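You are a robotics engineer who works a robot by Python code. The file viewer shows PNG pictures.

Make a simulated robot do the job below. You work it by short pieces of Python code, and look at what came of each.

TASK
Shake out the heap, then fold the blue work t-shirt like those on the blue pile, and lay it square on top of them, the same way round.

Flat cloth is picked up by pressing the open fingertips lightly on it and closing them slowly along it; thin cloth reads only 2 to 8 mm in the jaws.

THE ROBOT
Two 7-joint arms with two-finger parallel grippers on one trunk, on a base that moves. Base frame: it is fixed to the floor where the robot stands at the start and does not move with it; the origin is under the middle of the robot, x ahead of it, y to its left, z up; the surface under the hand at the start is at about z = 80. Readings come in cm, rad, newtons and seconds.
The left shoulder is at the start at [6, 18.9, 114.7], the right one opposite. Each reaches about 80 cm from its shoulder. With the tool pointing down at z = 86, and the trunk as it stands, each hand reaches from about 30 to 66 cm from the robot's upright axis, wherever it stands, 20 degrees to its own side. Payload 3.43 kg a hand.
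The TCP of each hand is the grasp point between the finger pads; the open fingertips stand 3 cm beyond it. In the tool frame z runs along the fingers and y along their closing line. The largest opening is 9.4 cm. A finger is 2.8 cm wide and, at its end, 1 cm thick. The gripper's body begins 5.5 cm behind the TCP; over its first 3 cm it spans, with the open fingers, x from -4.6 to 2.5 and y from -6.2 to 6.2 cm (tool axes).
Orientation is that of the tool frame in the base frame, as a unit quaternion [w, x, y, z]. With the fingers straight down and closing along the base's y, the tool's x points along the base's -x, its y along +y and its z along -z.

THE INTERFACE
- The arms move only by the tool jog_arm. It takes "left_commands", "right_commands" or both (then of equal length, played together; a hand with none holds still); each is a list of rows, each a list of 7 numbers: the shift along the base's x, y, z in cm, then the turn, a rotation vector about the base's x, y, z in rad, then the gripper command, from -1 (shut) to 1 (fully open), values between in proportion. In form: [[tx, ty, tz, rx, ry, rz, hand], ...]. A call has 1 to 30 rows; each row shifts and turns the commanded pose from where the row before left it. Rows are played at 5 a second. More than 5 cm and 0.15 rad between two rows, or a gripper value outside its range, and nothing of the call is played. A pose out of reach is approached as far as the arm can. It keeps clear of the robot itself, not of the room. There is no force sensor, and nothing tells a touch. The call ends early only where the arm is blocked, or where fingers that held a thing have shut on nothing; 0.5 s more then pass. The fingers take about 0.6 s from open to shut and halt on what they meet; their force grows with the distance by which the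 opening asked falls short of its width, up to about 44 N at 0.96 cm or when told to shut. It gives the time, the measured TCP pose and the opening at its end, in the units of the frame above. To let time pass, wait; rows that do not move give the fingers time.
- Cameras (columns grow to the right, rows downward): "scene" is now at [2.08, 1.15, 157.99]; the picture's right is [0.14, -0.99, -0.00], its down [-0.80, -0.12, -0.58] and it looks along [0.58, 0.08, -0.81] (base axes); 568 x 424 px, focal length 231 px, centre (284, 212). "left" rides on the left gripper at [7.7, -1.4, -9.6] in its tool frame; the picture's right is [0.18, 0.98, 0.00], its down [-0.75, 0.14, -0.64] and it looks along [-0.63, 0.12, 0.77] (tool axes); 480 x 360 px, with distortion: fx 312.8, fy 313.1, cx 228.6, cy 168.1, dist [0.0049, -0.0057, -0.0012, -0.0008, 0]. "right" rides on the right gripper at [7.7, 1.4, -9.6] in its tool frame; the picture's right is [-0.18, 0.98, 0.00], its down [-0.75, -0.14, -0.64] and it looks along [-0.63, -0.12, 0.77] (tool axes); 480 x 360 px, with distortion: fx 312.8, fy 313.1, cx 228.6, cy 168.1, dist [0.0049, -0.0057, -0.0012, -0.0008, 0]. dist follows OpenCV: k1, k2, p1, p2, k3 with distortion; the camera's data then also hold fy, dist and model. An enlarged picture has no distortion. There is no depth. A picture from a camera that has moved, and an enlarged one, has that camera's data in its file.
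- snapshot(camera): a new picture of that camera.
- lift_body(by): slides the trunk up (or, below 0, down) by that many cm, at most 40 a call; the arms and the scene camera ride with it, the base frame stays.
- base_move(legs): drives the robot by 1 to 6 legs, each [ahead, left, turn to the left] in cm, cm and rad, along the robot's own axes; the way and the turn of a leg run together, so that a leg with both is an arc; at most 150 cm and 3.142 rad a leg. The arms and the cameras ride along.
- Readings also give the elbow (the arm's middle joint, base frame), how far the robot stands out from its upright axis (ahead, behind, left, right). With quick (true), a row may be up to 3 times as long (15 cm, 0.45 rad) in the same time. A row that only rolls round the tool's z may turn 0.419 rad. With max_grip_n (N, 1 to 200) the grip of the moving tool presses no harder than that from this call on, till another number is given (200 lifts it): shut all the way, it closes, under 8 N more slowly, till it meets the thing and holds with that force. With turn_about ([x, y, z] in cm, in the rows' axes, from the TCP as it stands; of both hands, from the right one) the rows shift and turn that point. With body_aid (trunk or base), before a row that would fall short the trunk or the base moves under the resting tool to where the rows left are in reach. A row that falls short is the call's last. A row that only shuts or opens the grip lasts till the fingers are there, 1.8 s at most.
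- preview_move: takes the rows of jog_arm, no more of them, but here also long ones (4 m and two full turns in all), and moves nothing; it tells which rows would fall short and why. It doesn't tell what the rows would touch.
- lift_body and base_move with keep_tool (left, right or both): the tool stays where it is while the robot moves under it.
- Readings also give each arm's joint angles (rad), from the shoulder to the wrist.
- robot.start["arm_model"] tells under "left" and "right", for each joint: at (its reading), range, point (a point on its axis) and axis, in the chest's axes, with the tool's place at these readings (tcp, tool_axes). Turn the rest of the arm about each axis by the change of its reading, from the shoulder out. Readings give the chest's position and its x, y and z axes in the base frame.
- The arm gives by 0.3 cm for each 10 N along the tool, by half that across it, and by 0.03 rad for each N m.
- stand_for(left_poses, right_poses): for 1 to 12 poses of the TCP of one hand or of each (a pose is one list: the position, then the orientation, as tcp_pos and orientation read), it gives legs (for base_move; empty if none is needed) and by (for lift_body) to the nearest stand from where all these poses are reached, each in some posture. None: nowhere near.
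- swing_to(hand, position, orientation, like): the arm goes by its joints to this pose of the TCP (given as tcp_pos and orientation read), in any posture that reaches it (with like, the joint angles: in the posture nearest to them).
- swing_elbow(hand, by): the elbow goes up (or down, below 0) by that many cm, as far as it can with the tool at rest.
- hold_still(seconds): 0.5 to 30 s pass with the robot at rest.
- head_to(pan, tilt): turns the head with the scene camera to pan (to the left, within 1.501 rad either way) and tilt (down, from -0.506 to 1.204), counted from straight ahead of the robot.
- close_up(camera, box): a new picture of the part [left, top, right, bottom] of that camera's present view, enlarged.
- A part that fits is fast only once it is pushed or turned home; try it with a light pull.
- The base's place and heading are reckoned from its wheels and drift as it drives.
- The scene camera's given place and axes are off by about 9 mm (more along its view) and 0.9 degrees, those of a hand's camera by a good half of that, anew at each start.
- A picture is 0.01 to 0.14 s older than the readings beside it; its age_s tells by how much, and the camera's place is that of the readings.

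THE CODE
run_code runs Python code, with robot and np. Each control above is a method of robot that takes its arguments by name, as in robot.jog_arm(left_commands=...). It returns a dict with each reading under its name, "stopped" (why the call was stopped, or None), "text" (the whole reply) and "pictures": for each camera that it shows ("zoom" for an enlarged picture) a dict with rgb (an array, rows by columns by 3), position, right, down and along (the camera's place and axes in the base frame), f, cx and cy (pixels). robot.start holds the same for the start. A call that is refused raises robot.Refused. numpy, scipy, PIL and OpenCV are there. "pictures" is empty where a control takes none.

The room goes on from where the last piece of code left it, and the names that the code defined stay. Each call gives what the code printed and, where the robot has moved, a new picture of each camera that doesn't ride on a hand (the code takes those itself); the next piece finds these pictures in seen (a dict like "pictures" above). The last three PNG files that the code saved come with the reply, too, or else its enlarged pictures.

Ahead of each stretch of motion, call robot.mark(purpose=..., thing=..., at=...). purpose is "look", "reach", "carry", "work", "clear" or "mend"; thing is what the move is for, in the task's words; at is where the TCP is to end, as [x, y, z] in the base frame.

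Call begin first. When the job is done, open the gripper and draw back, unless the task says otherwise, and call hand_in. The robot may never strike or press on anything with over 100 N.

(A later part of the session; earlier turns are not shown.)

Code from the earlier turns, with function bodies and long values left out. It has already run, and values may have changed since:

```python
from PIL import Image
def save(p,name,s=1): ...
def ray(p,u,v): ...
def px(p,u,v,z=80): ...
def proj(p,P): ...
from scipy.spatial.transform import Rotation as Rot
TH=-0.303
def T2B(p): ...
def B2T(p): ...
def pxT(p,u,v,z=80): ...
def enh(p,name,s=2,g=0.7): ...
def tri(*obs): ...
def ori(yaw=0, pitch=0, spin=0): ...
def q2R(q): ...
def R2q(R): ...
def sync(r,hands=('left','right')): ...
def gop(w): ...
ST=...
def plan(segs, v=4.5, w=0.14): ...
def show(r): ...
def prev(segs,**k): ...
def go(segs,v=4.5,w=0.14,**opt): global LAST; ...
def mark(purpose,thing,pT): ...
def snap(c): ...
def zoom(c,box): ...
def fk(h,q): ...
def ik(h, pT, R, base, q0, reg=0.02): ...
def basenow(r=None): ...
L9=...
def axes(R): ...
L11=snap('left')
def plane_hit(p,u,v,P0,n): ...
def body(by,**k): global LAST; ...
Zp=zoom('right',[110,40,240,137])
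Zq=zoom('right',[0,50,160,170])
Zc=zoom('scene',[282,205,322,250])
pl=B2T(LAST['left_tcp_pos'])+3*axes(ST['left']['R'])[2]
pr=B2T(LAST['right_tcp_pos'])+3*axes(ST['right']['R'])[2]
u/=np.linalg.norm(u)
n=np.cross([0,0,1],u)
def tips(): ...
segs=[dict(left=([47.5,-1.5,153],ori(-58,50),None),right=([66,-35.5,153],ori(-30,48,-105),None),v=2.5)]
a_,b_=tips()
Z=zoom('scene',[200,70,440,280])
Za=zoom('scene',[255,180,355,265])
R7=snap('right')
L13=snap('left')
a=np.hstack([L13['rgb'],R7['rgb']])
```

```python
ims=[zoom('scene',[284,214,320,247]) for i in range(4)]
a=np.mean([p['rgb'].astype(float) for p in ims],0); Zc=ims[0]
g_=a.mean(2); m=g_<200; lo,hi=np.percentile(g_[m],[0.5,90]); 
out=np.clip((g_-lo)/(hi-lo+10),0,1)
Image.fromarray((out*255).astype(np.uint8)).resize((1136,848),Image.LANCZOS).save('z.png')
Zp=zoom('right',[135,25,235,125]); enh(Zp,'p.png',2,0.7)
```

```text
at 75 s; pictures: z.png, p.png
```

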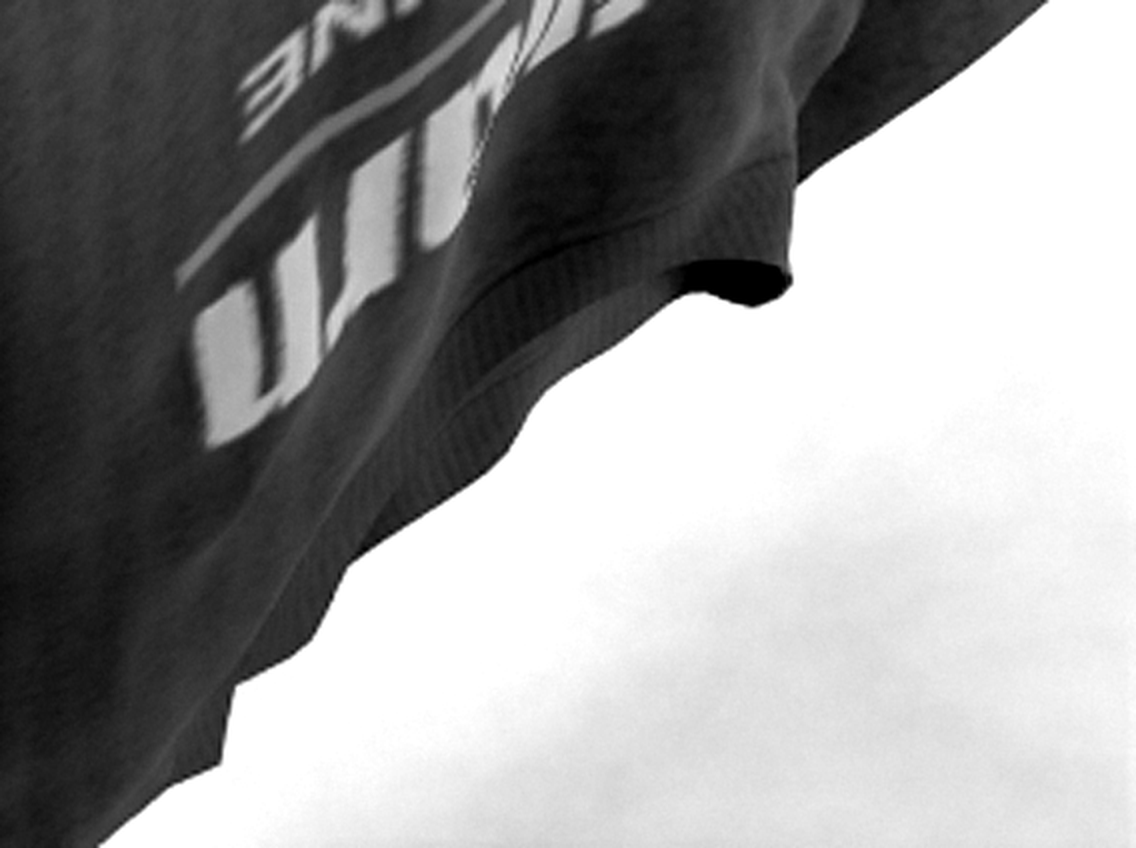

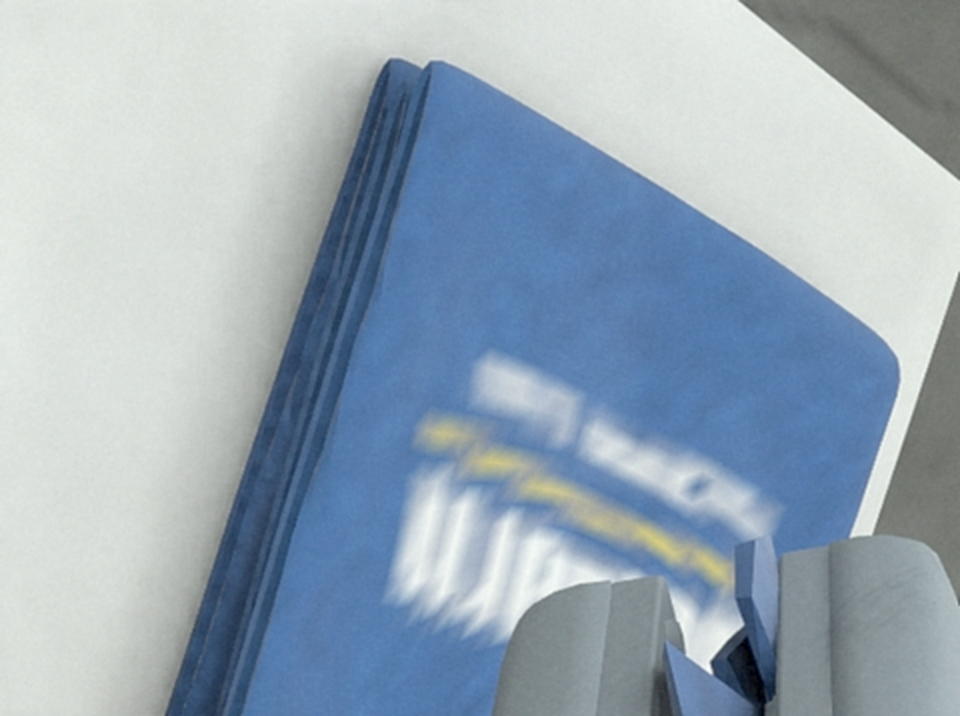

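```python
a_,b_=tips(); u=(b_-a_);u[2]=0;u/=np.linalg.norm(u); n=np.cross([0,0,1],u); print(u,n)
pl=ST['left']['p']-1.0*u; pr=ST['right']['p'].copy()
up=np.array([0,0,1.])
def both(dv,**k): return dict(left=(pl+dv,None,None),right=(pr+dv,None,None),**k)
segs=[both(0*up,v=14)]
for i in range(2):
    segs+=[both(8*up-7*n,v=14),dict(n=1),both(0*up,v=14),dict(n=1)]
r=prev(segs)
if 'every row' in r['text']:
    mark('work','heap (shake out)',pr)
    r=go(segs,v=14,quick=True)
    robot.hold_still(seconds=1.5)
    Z=zoom('scene',[200,70,440,290]); enh(Z,'z.png',2,0.6)
    R7=snap('right'); L13=snap('left')
    a=np.hstack([L13['rgb'],R7['rgb']]); enh({'rgb':a},'lr.png',2,0.7)
```

```text
[ 0.50126439 -0.86529418  0.        ] [ 0.86529418  0.50126439 -0.        ]
9 rows: every row is in reach
left T [ 46.43  -0.65 153.16] err [-0.57 -0.01  0.16] rot err 0.006 open 0.36 q [-0.42 -0.03 -0.11  2.09  0.86  0.6  -1.18]
right T [ 65.43 -35.48 153.31] err [-0.57  0.02  0.31] rot err 0.005 open 0.6 q [ 0.34  0.33  0.05  1.41 -0.26  0.54  2.18]
base T [8. 5.] hd -0.007 chest z 140.82 t 77.1 stopped None
at 81 s; pictures: scene, z.png, lr.png
```

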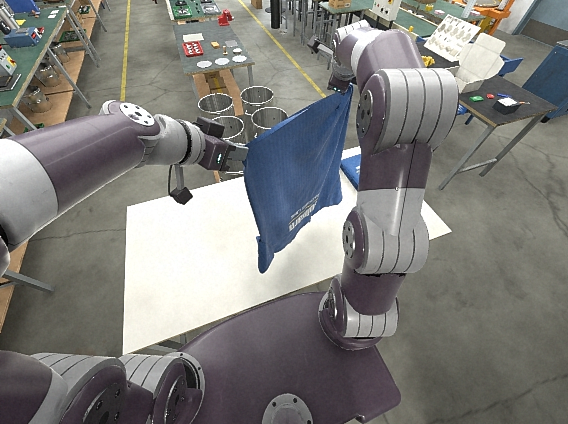

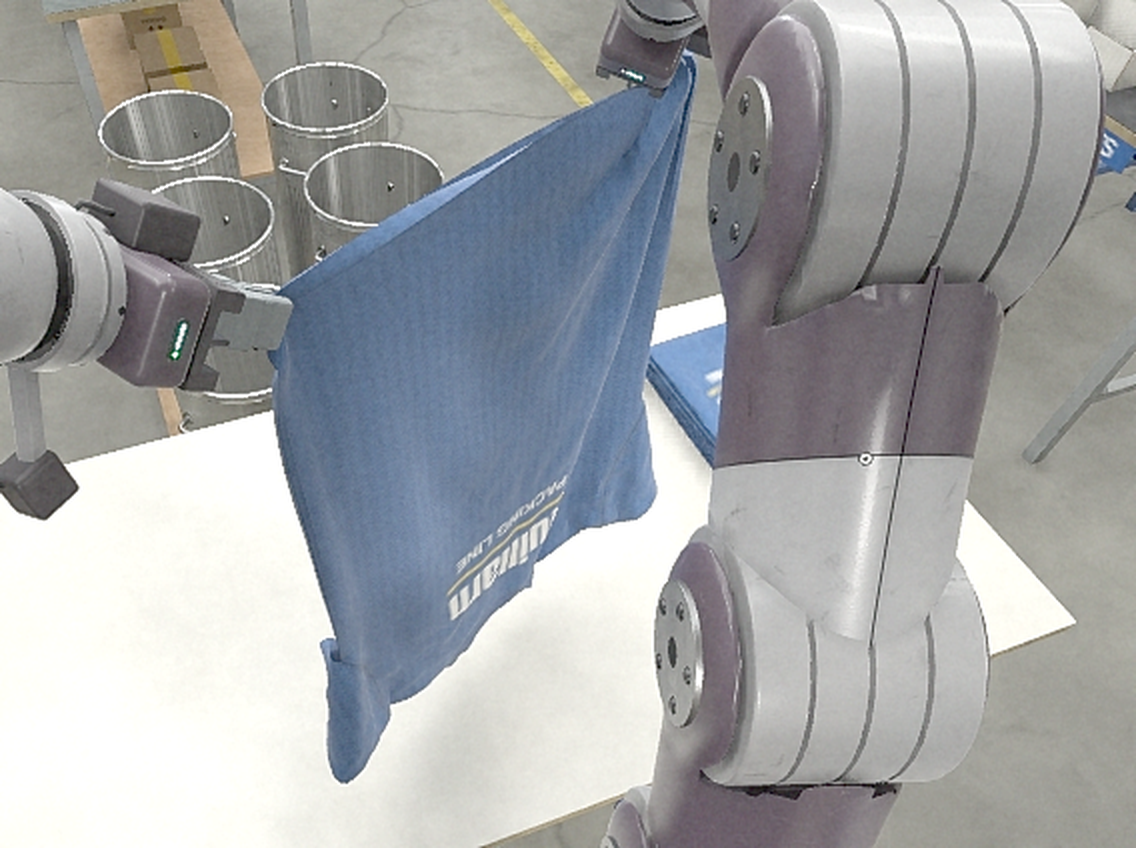

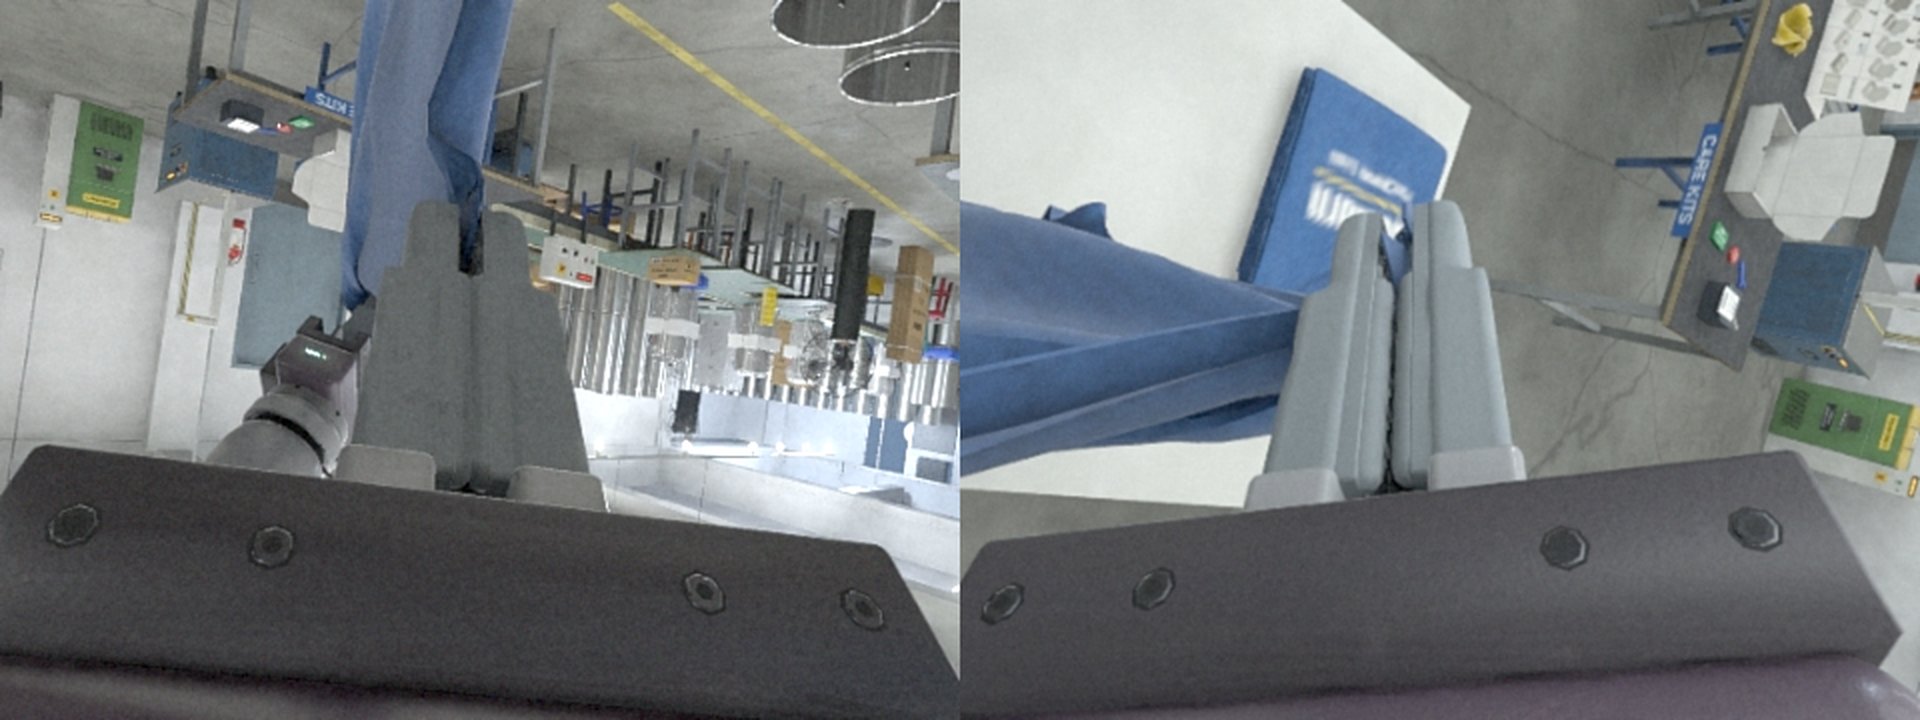

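```python
def basexy(r=None):
    r=r or LAST; x,y,hd=r['robot x, y, heading']; p=B2T([x,y,0]); return p[0],p[1],hd-TH
def leg(frm,to):
    th=to[2]-frm[2]; d=Rot.from_euler('z',-frm[2]).apply([to[0]-frm[0],to[1]-frm[1],0])[:2]
    if abs(th)>1e-4:
        s=np.sin(th)/th;c=(1-np.cos(th))/th; d=np.linalg.solve([[s,-c],[c,s]],d)
    return [float(d[0]),float(d[1]),float(th)]
def drive(*pts,**k):
    global LAST
    cur=basexy(); legs=[]
    for p in pts:
        p=(p[0],p[1],np.radians(p[2])); legs.append(leg(cur,p)); cur=p
    r=robot.base_move(legs=legs,**k); LAST=r
    if not k: sync(r)
    show(r); print('stands out',r['stands out']); return r
mark('carry','blue work t-shirt (lay it flat)',[74,44,153])
r=drive((10,12,60))
print([t.round(1) for t in tips()])
```

```text
left T [ 33.86  43.94 152.9 ] err [0. 0. 0.] rot err 0.000 open 0.34 q [-0.42 -0.02 -0.11  2.08  0.87  0.6  -1.18]
right T [ 73.52  43.26 153.05] err [0. 0. 0.] rot err 0.000 open 0.6 q [ 0.34  0.34  0.04  1.4  -0.27  0.54  2.19]
base T [ 9.3 12.1] hd 1.057 chest z 140.79 t 83.6 stopped None
stands out [62.0, 25.0, 28.0, 43.0]
[array([ 36.2,  44. , 151. ]), array([ 75.5,  44.4, 151. ])]
at 84 s; pictures: scene
```

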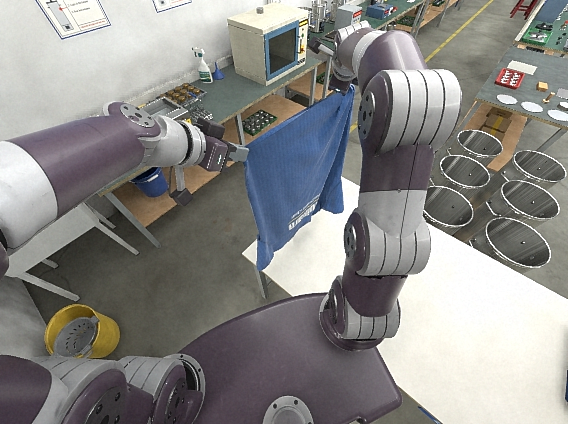

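```python
S7=seen['scene']
for uv in [(243,254),(400,380),(450,424),(568,297),(430,222)]: print(uv,pxT(S7,*uv).round(1))
pl=ST['left']['p'].copy(); pr=ST['right']['p'].copy(); pr[1]+=-0.4
segs=[both(np.array([7.5,4,0]),v=2.2),both(np.array([7.5,0,-2]),v=3),both(np.array([7.5,-13,-16]),v=3.5)]
r=prev(segs)
```

```text
(243, 254) [37.2 59.3 80. ]
(400, 380) [ 39.4 -20.6  80. ]
(450, 424) [ 38.9 -38.4  80. ]
(568, 297) [115.  -64.2  80. ]
(430, 222) [115.1  -3.8  80. ]
12 rows: every row is in reach
at 87 s; pictures: scene
```

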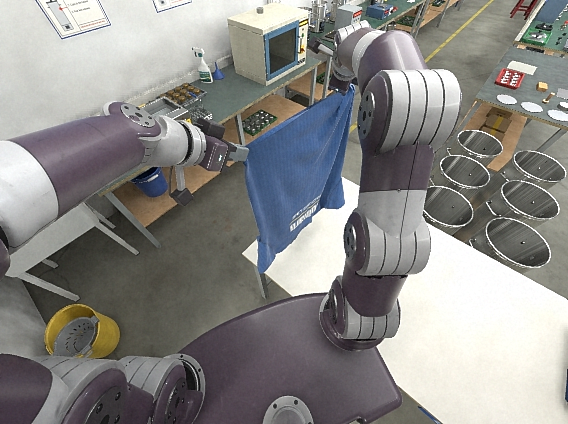

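```python
segs=[both(np.array([8.5,4,0]),v=2.2),both(np.array([8.5,0,-2]),v=2.5),both(np.array([8.5,-13,-16]),v=3)]
r=prev(segs)
if 'every row' in r['text']:
    mark('carry','blue work t-shirt (lay it flat)',pr+[8.5,-13,-16])
    r=go(segs)
    Z=zoom('scene',[220,110,440,310]); enh(Z,'z.png',2,0.6)
    R7=snap('right'); L13=snap('left')
    a=np.hstack([L13['rgb'],R7['rgb']]); enh({'rgb':a},'lr.png',2,0.7)
```

```text
14 rows: every row is in reach
left T [ 42.44  30.86 136.87] err [ 0.07 -0.08 -0.03] rot err 0.006 open 0.34 q [-0.94 -0.33  1.06  1.55  1.88  0.06 -1.93]
right T [ 82.06  29.75 137.06] err [ 0.04 -0.11  0.01] rot err 0.003 open 0.58 q [0.71 0.25 0.62 1.32 0.88 0.18 0.84]
base T [ 9.3 12.1] hd 1.057 chest z 140.78 t 92.5 stopped None
at 95 s; pictures: scene, z.png, lr.png
```

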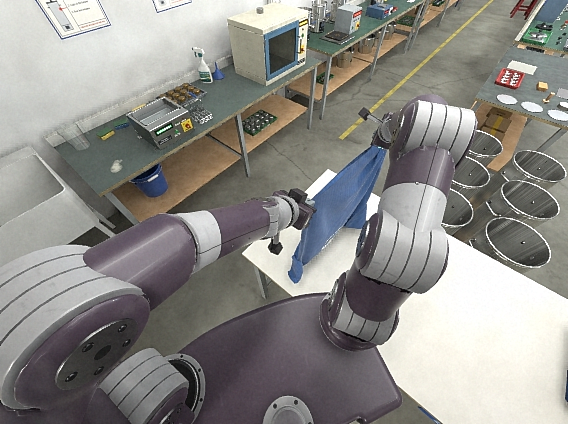

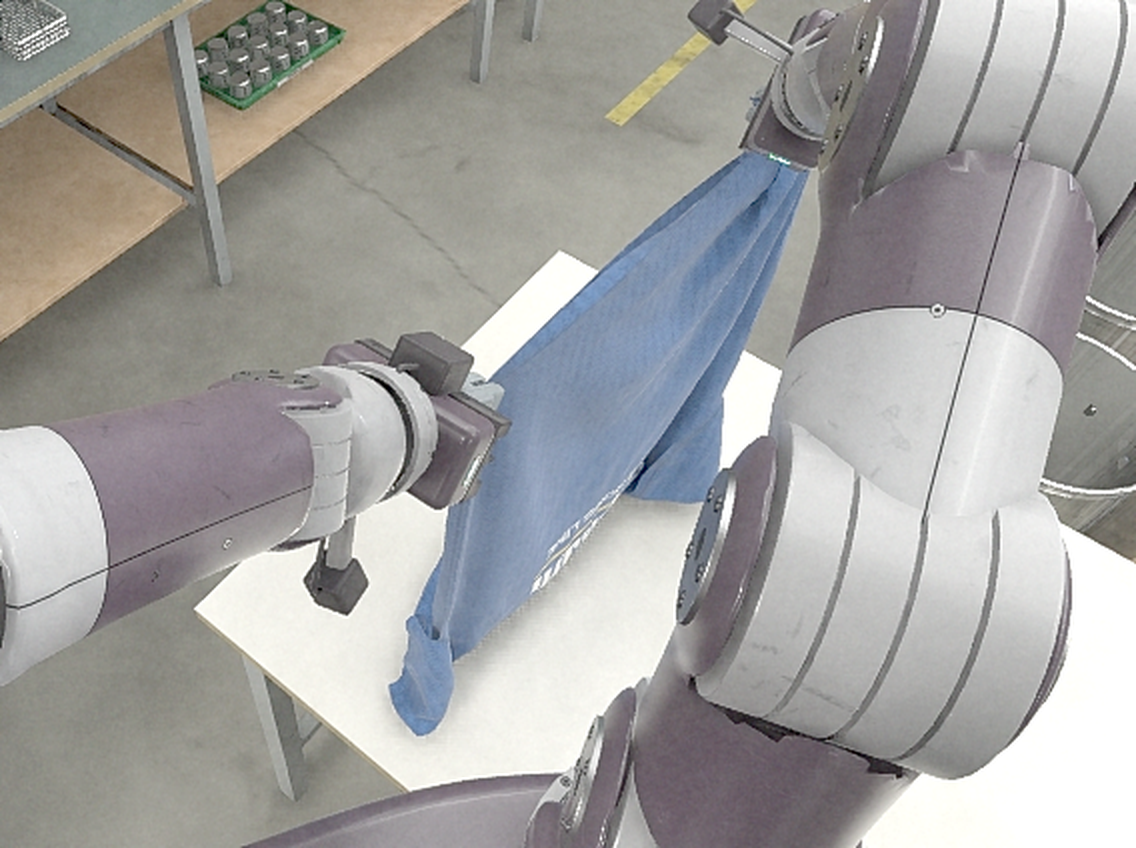

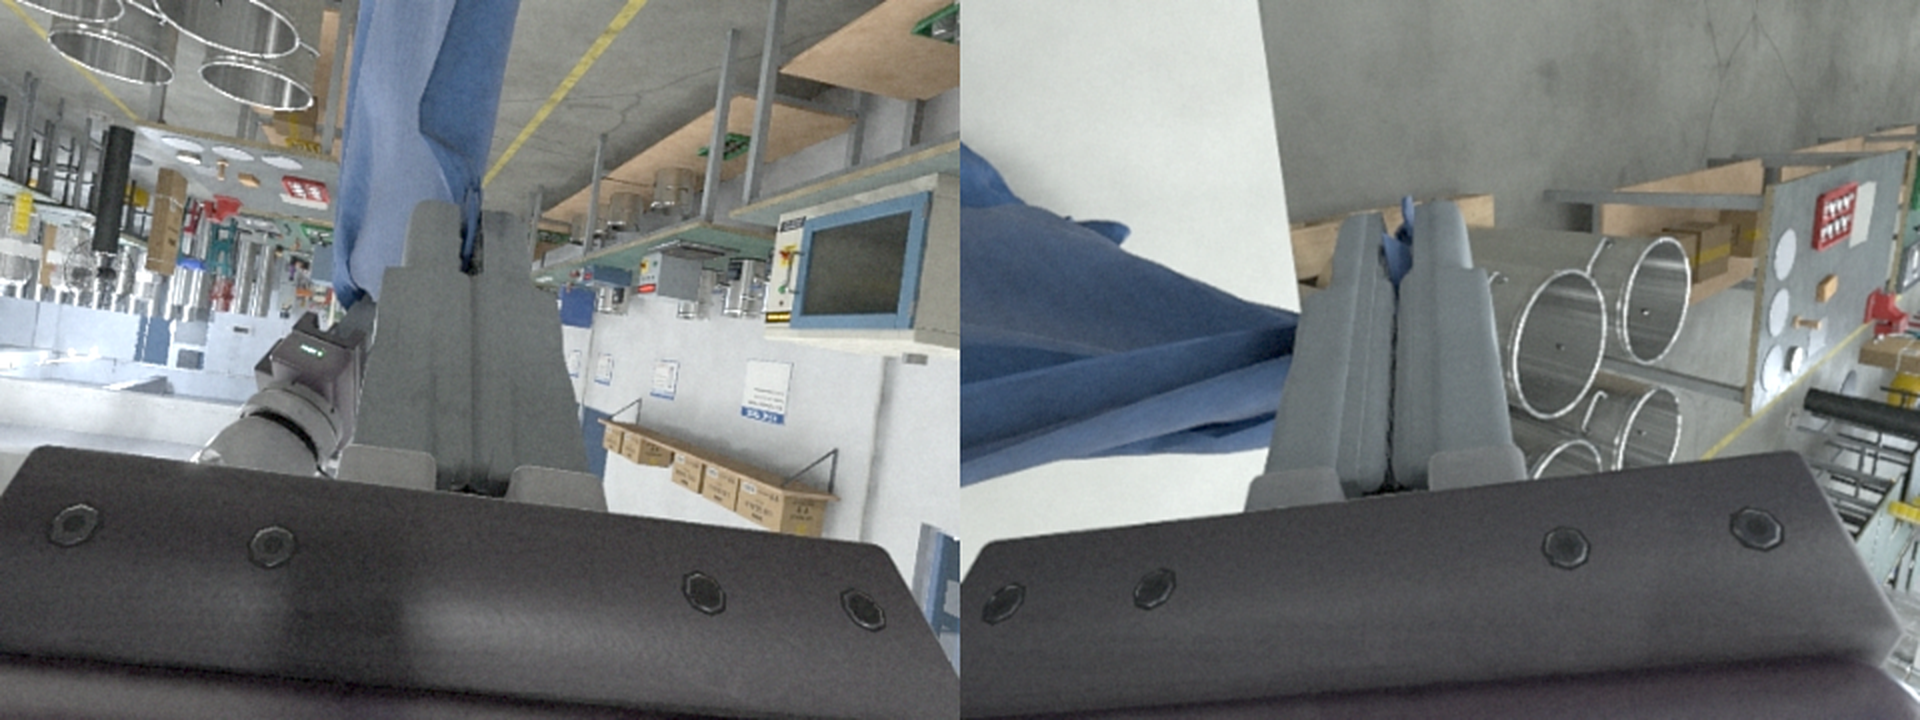

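```python
mark('carry','blue work t-shirt (lay it flat)',[82,-2,109])
r=drive((9.5,-4,60.3))
r=body(-14)
r=drive((9.5,-20,60.3))
r=body(-13)
Z=zoom('scene',[140,110,400,310]); enh(Z,'z.png',2,0.6)
```

```text
left T [ 42.74  14.44 136.9 ] err [0. 0. 0.] rot err 0.000 open 0.34 q [-0.94 -0.32  1.06  1.55  1.88  0.06 -1.93]
right T [ 82.32  13.3  137.04] err [0. 0. 0.] rot err 0.000 open 0.58 q [0.71 0.25 0.62 1.32 0.88 0.18 0.84]
base T [10.1 -4.3] hd 1.050 chest z 140.78 t 97.1 stopped None
stands out [54.0, 24.0, 31.0, 57.0]
left T [ 42.81  14.6  122.91] err [0. 0. 0.] rot err 0.000 open 0.34 q [-0.94 -0.32  1.06  1.55  1.88  0.06 -1.92]
right T [ 82.31  13.47 123.13] err [0. 0. 0.] rot err 0.000 open 0.58 q [0.71 0.24 0.63 1.31 0.86 0.18 0.85]
base T [10.1 -4.2] hd 1.050 chest z 126.88 t 99.7 stopped None
left T [ 42.23  -1.4  122.85] err [0. 0. 0.] rot err 0.000 open 0.34 q [-0.94 -0.33  1.07  1.54  1.88  0.06 -1.92]
right T [ 81.76  -2.47 123.07] err [0. 0. 0.] rot err 0.000 open 0.58 q [0.71 0.24 0.64 1.31 0.87 0.18 0.85]
base T [  9.1 -20.2] hd 1.051 chest z 126.89 t 102.1 stopped None
stands out [54.0, 26.0, 31.0, 57.0]
left T [ 42.26  -1.42 109.86] err [0. 0. 0.] rot err 0.000 open 0.34 q [-0.94 -0.33  1.08  1.54  1.9   0.06 -1.94]
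right T [ 81.72  -2.45 110.18] err [0. 0. 0.] rot err 0.000 open 0.58 q [0.71 0.24 0.65 1.3  0.86 0.18 0.85]
base T [  9.1 -20.2] hd 1.051 chest z 114.03 t 104.6 stopped None
at 105 s; pictures: scene, z.png
```

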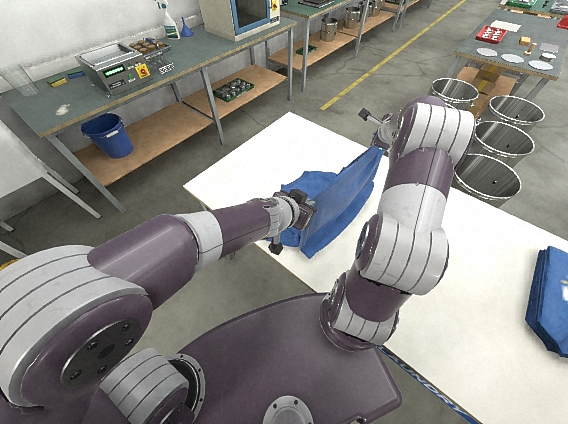

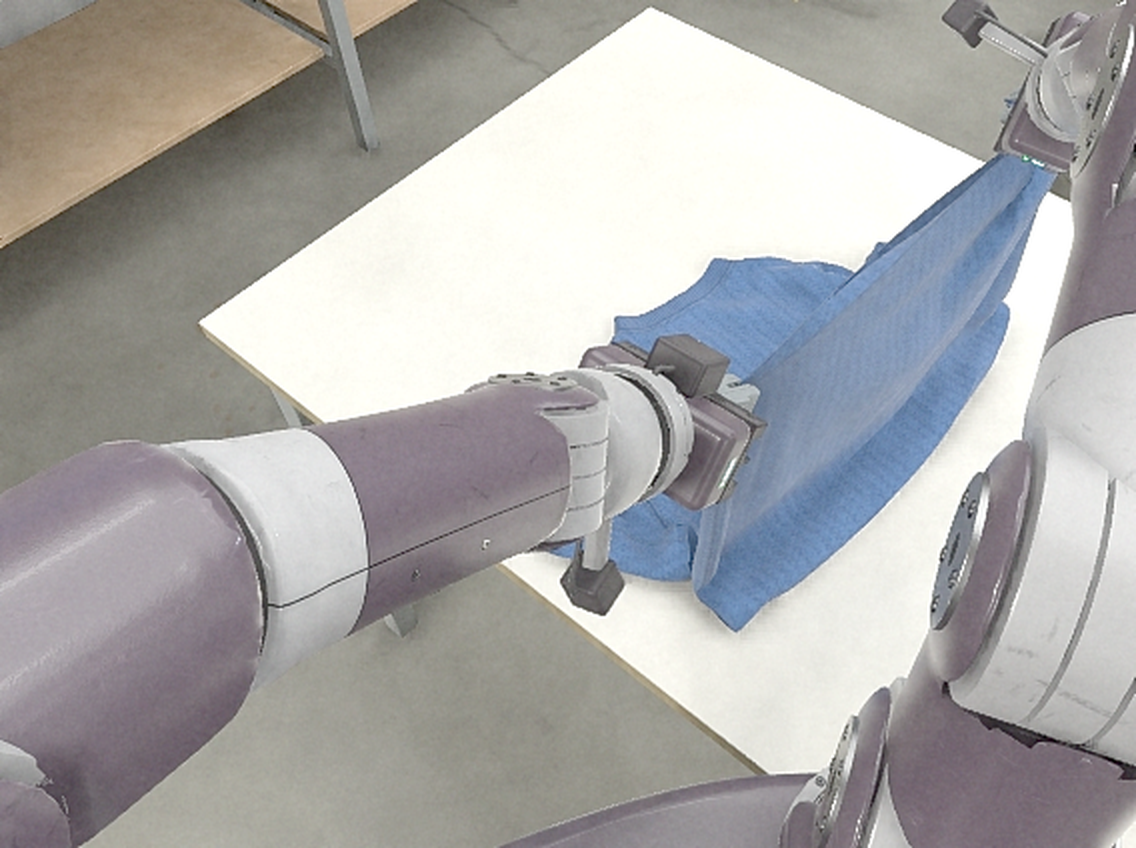

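```python
print(pxT(Z,715/2,260/2),pxT(Z,617/2,318/2))
mark('carry','blue work t-shirt (lay it flat)',[82,-42,87])
r=drive((9.5,-40,60.3))
pl=ST['left']['p'].copy(); pr=ST['right']['p'].copy()
segs=[dict(left=([pl[0]+0.3,pl[1]-2,95],ori(12,38),None),right=([pr[0],pr[1]-1.5,95],ori(35,48,-110),None),v=3)]
r=prev(segs)
if 'every row' in r['text']:
    r=go(segs); print([t.round(1) for t in tips()])
    r=drive((9.5,-56,60.3))
    Z=zoom('scene',[140,110,400,310]); enh(Z,'z.png',2,0.6)
```

```text
[78.8306086  23.49450089 80.        ] [65.24924152 26.16403512 80.        ]
left T [ 42.61 -21.39 109.85] err [0. 0. 0.] rot err 0.000 open 0.34 q [-0.94 -0.33  1.08  1.53  1.9   0.06 -1.94]
right T [ 82.09 -22.35 110.1 ] err [0. 0. 0.] rot err 0.000 open 0.58 q [0.71 0.23 0.66 1.3  0.87 0.18 0.85]
base T [  9.5 -39.9] hd 1.058 chest z 114.02 t 107.4 stopped None
stands out [54.0, 24.0, 31.0, 57.0]
6 rows: left hand would fall short: row 2 (row 2: joint 2, 5 at its end (1 is at the shoulder); short by 0.5 cm and 0.017 rad; another posture of the arm reaches the last pose; with body_aid the robot looks for a place from which the rows are in reach)
at 108 s; pictures: scene
```

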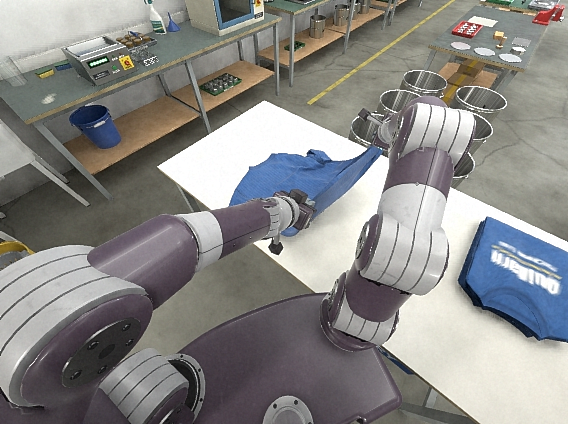

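```python
for lo in [ori(0,25),ori(0,15),ori(0,0),ori(20,15,-20),ori(60,20,-60)]:
    segs=[dict(left=([pl[0]+1.5,pl[1]-1,105],lo,None),right=([pr[0],pr[1]-0.5,105],None,None),v=3),
          dict(left=([pl[0]+1.5,pl[1]-2,95],lo,None),right=([pr[0],pr[1]-1.5,95],ori(35,48,-110),None),v=3)]
    r=prev(segs)
Z=zoom('scene',[200,120,400,270]); enh(Z,'z.png',2,0.6)
```

```text
8 rows: left hand would fall short: row 2 (row 2: the arm can't take that pose from this posture; short by 0.4 cm and 0.035 rad; another posture of the arm reaches the last pose; with body_aid the robot looks for a place from which the rows are in reach)
9 rows: left hand would fall short: row 2 (row 2: the arm can't take that pose from this posture; short by 0.8 cm and 0.087 rad; another posture of the arm reaches the last pose; with body_aid the robot looks for a place from which the rows are in reach)
11 rows: left hand would fall short: row 2 (row 2: the arm can't take that pose from this posture; short by 0.5 cm and 0.087 rad; another posture of the arm reaches the last pose; with body_aid the robot looks for a place from which the rows are in reach)
9 rows: left hand would fall short: row 2 (row 2: the arm can't take that pose from this posture; short by 0.8 cm and 0.087 rad; another posture of the arm reaches the last pose; with body_aid the robot looks for a place from which the rows are in reach)
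10 rows: every row is in reach
at 108 s; pictures: scene, z.png
```

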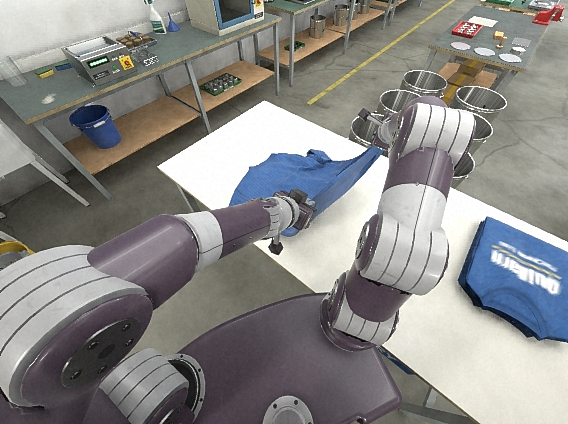

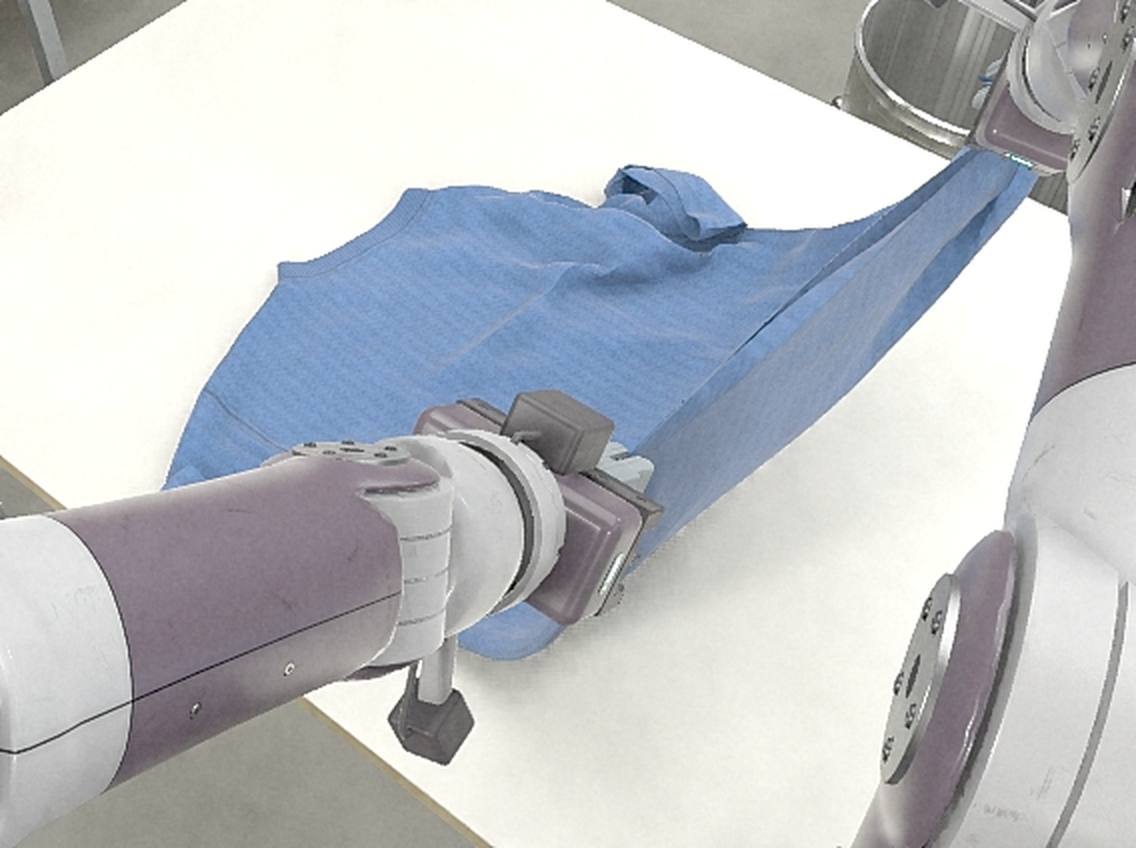

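```python
mark('carry','blue work t-shirt (lay it flat)',[82,-42,85])
lo=ori(60,20,-60)
segs=[dict(left=([pl[0]+1.6,pl[1]-1,105],lo,None),right=([pr[0],pr[1]-0.5,105],None,None),v=3),
      dict(left=([pl[0]+1.6,pl[1]+2,98],ori(75,25,-75),None),right=([pr[0],pr[1]+3,98],ori(38,46,-110),None),v=3)]
r=go(segs); print([t.round(1) for t in tips()])
r=drive((9.5,-56,60.3))
pl=ST['left']['p'].copy(); pr=ST['right']['p'].copy()
segs=[dict(left=([pl[0],pl[1]-6,86],None,None),right=([pr[0],pr[1]-6,86],None,None),v=3)]
r=prev(segs)
Z=zoom('scene',[180,110,400,290]); enh(Z,'z.png',2,0.6)
```

```text
left T [ 44.17 -19.19  97.97] err [-0.04  0.19 -0.03] rot err 0.007 open 0.34 q [-1.1   0.84 -0.13  1.7   2.49 -0.74 -2.6 ]
right T [ 82.02 -19.23  98.03] err [-0.07  0.12  0.03] rot err 0.004 open 0.58 q [0.69 0.33 1.14 0.8  1.18 0.22 0.55]
base T [  9.5 -39.9] hd 1.058 chest z 114.03 t 111.6 stopped None
[array([ 44.5, -18.2,  95.3]), array([ 83.8, -18. ,  95.9])]
left T [ 44.2  -35.55  97.98] err [0. 0. 0.] rot err 0.000 open 0.34 q [-1.1   0.85 -0.13  1.69  2.49 -0.75 -2.61]
right T [ 82.12 -35.77  98.04] err [0. 0. 0.] rot err 0.000 open 0.58 q [0.69 0.33 1.13 0.81 1.18 0.23 0.55]
base T [  9.3 -56.2] hd 1.053 chest z 114.01 t 114.0 stopped None
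stands out [57.0, 26.0, 28.0, 56.0]
5 rows: every row is in reach
at 115 s; pictures: scene, z.png
```

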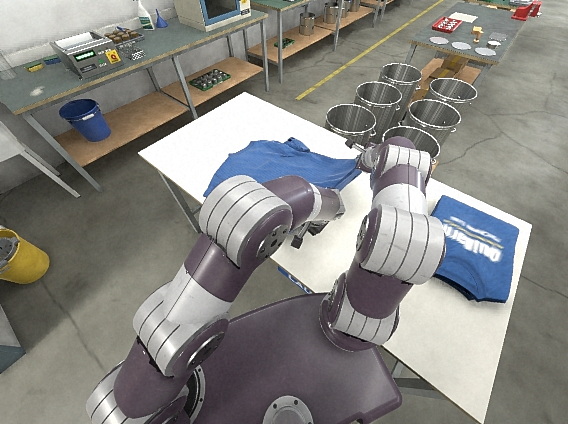

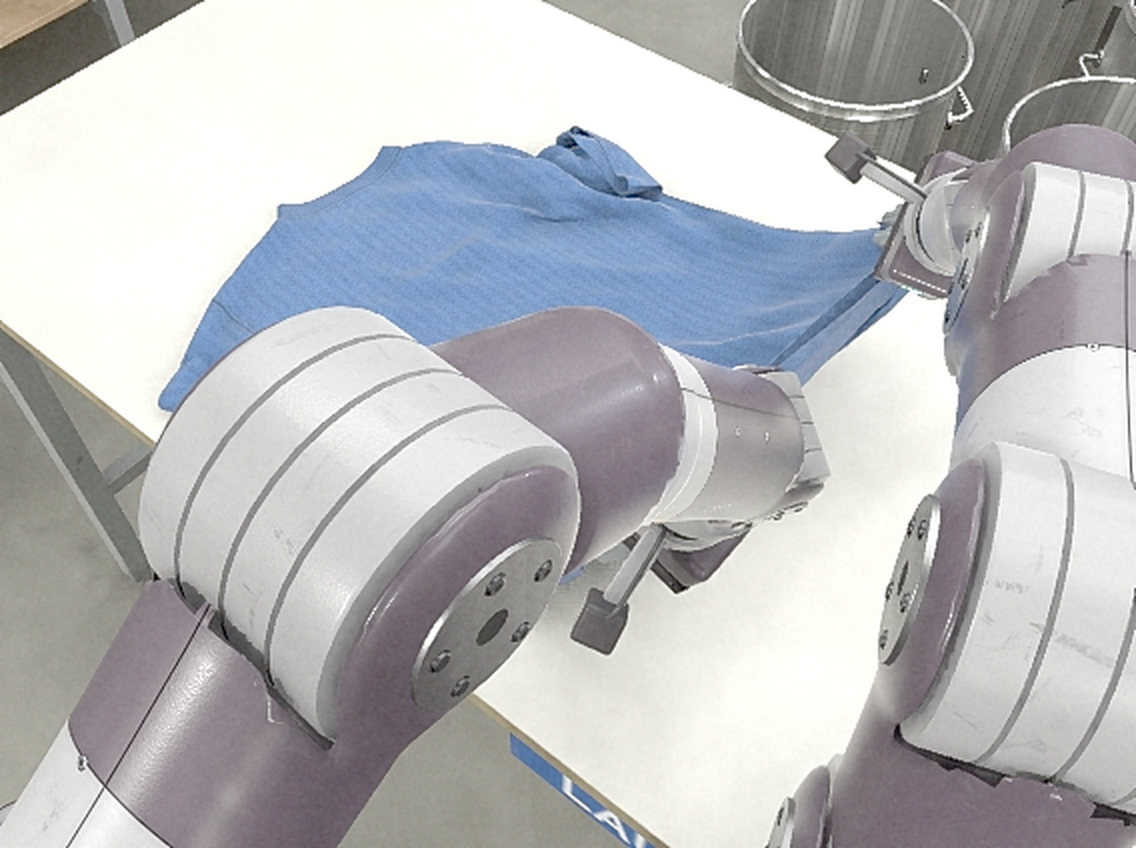

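```python
segs=[dict(left=([pl[0],pl[1]-2,85.5],None,None),right=([pr[0],pr[1]-2,85],None,None),v=3)]
r=prev(segs)
if 'every row' in r['text']:
    r=go(segs)
    r=drive((9.5,-66,60.3))
    R7=snap('right'); L13=snap('left')
    a=np.hstack([L13['rgb'],R7['rgb']]); enh({'rgb':a},'lr.png',2,0.7)
    Z=zoom('scene',[180,110,400,290]); enh(Z,'z.png',2,0.6)
```

```text
5 rows: every row is in reach
left T [ 44.25 -37.59  85.48] err [ 0.05 -0.04 -0.02] rot err 0.005 open 0.34 q [-1.14  1.09 -0.03  1.57  2.31 -0.6  -2.33]
right T [ 82.07 -37.76  85.07] err [-0.06  0.    0.07] rot err 0.002 open 0.58 q [0.73 0.65 1.46 0.22 1.42 0.24 0.27]
base T [  9.3 -56.2] hd 1.053 chest z 114.02 t 117.1 stopped None
left T [ 44.32 -47.37  85.48] err [0. 0. 0.] rot err 0.000 open 0.34 q [-1.14  1.09 -0.03  1.57  2.31 -0.6  -2.33]
right T [ 82.15 -47.55  85.01] err [0. 0. 0.] rot err 0.000 open 0.58 q [0.73 0.65 1.45 0.22 1.42 0.24 0.27]
base T [ 10.  -66.3] hd 1.049 chest z 114.01 t 119.2 stopped None
stands out [55.0, 25.0, 28.0, 57.0]
at 120 s; pictures: scene, lr.png, z.png
```

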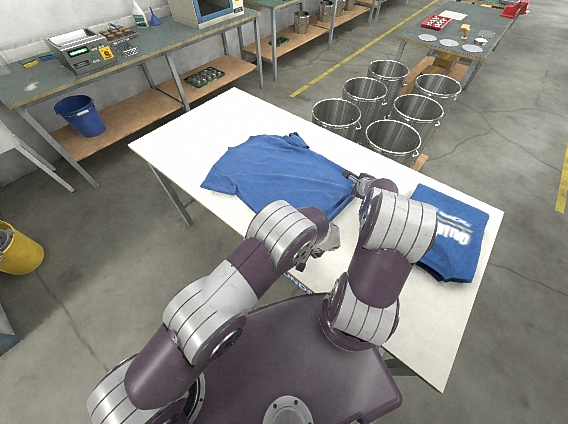

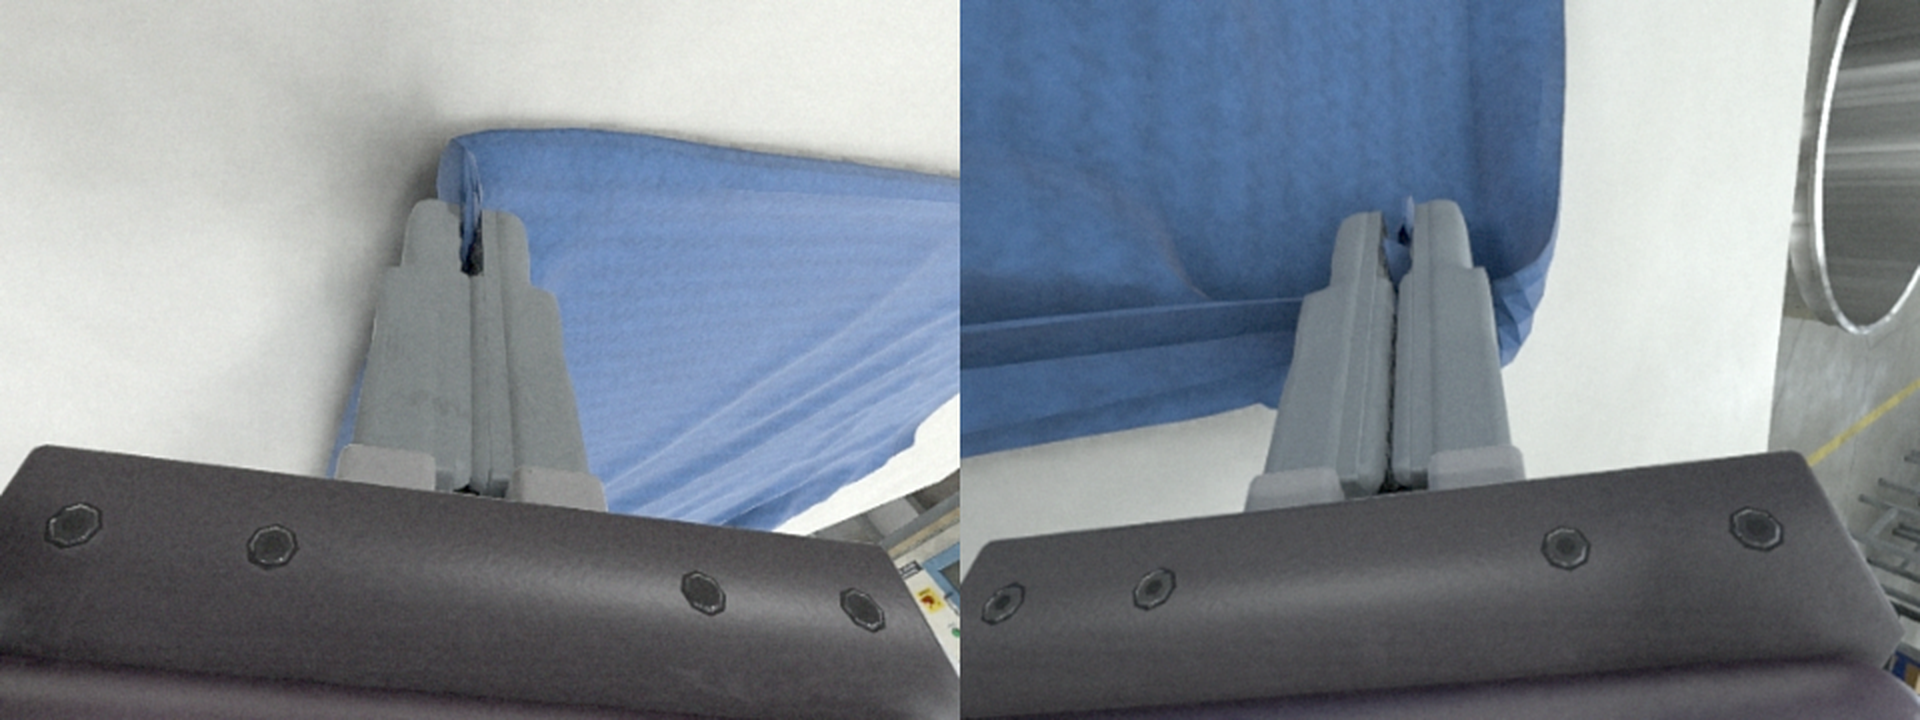

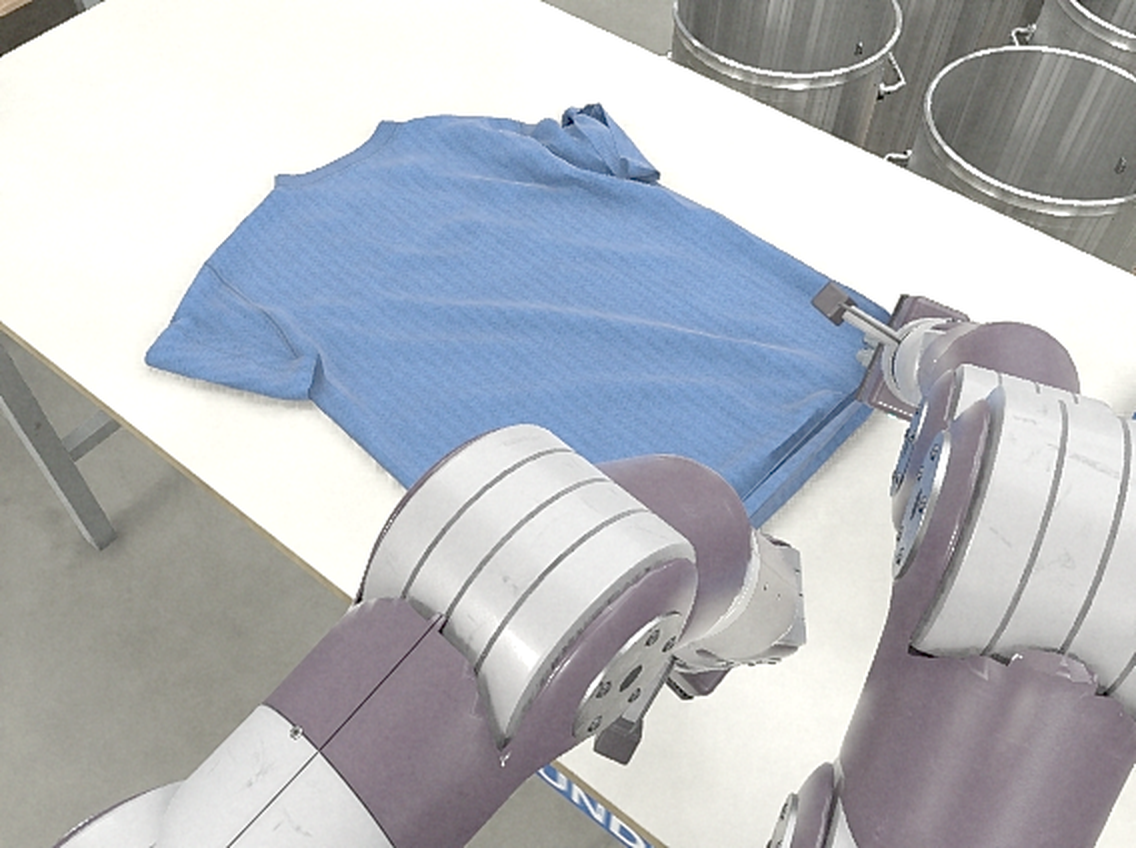

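```python
pl=ST['left']['p'].copy(); pr=ST['right']['p'].copy()
segs=[dict(left=(pl+[0,-0.8,-1.0],None,gop(2.5)),right=(pr+[0,-0.8,-0.3],None,gop(2.5)),n=3),
      dict(left=(pl+[0,-4,-1.0],None,gop(3.5)),right=(pr+[0.5,-5,0],None,gop(3.5)),n=4),
      dict(left=(pl+[0,-2,12],None,gop(5)),right=(pr+[-3,-5,12],None,gop(5)),n=4)]
r=prev(segs)
if 'every row' in r['text']:
    mark('clear','blue work t-shirt',pr+[-3,-5,12])
    r=go(segs)
    R7=snap('right'); L13=snap('left')
    a=np.hstack([L13['rgb'],R7['rgb']]); enh({'rgb':a},'lr.png',2,0.7)
    Z=zoom('scene',[180,110,400,290]); enh(Z,'z.png',2,0.6)
```

```text
11 rows: every row is in reach
left T [ 44.22 -49.48  97.54] err [-0.11 -0.11  0.06] rot err 0.004 open 4.94 q [-1.19  0.77  0.07  1.56  2.5  -0.79 -2.54]
right T [ 78.98 -52.57  97.18] err [-0.17 -0.01  0.17] rot err 0.004 open 4.97 q [0.82 0.07 1.44 0.82 1.41 0.3  0.22]
base T [ 10.  -66.3] hd 1.049 chest z 114.42 t 122.8 stopped None
at 123 s; pictures: scene, lr.png, z.png
```

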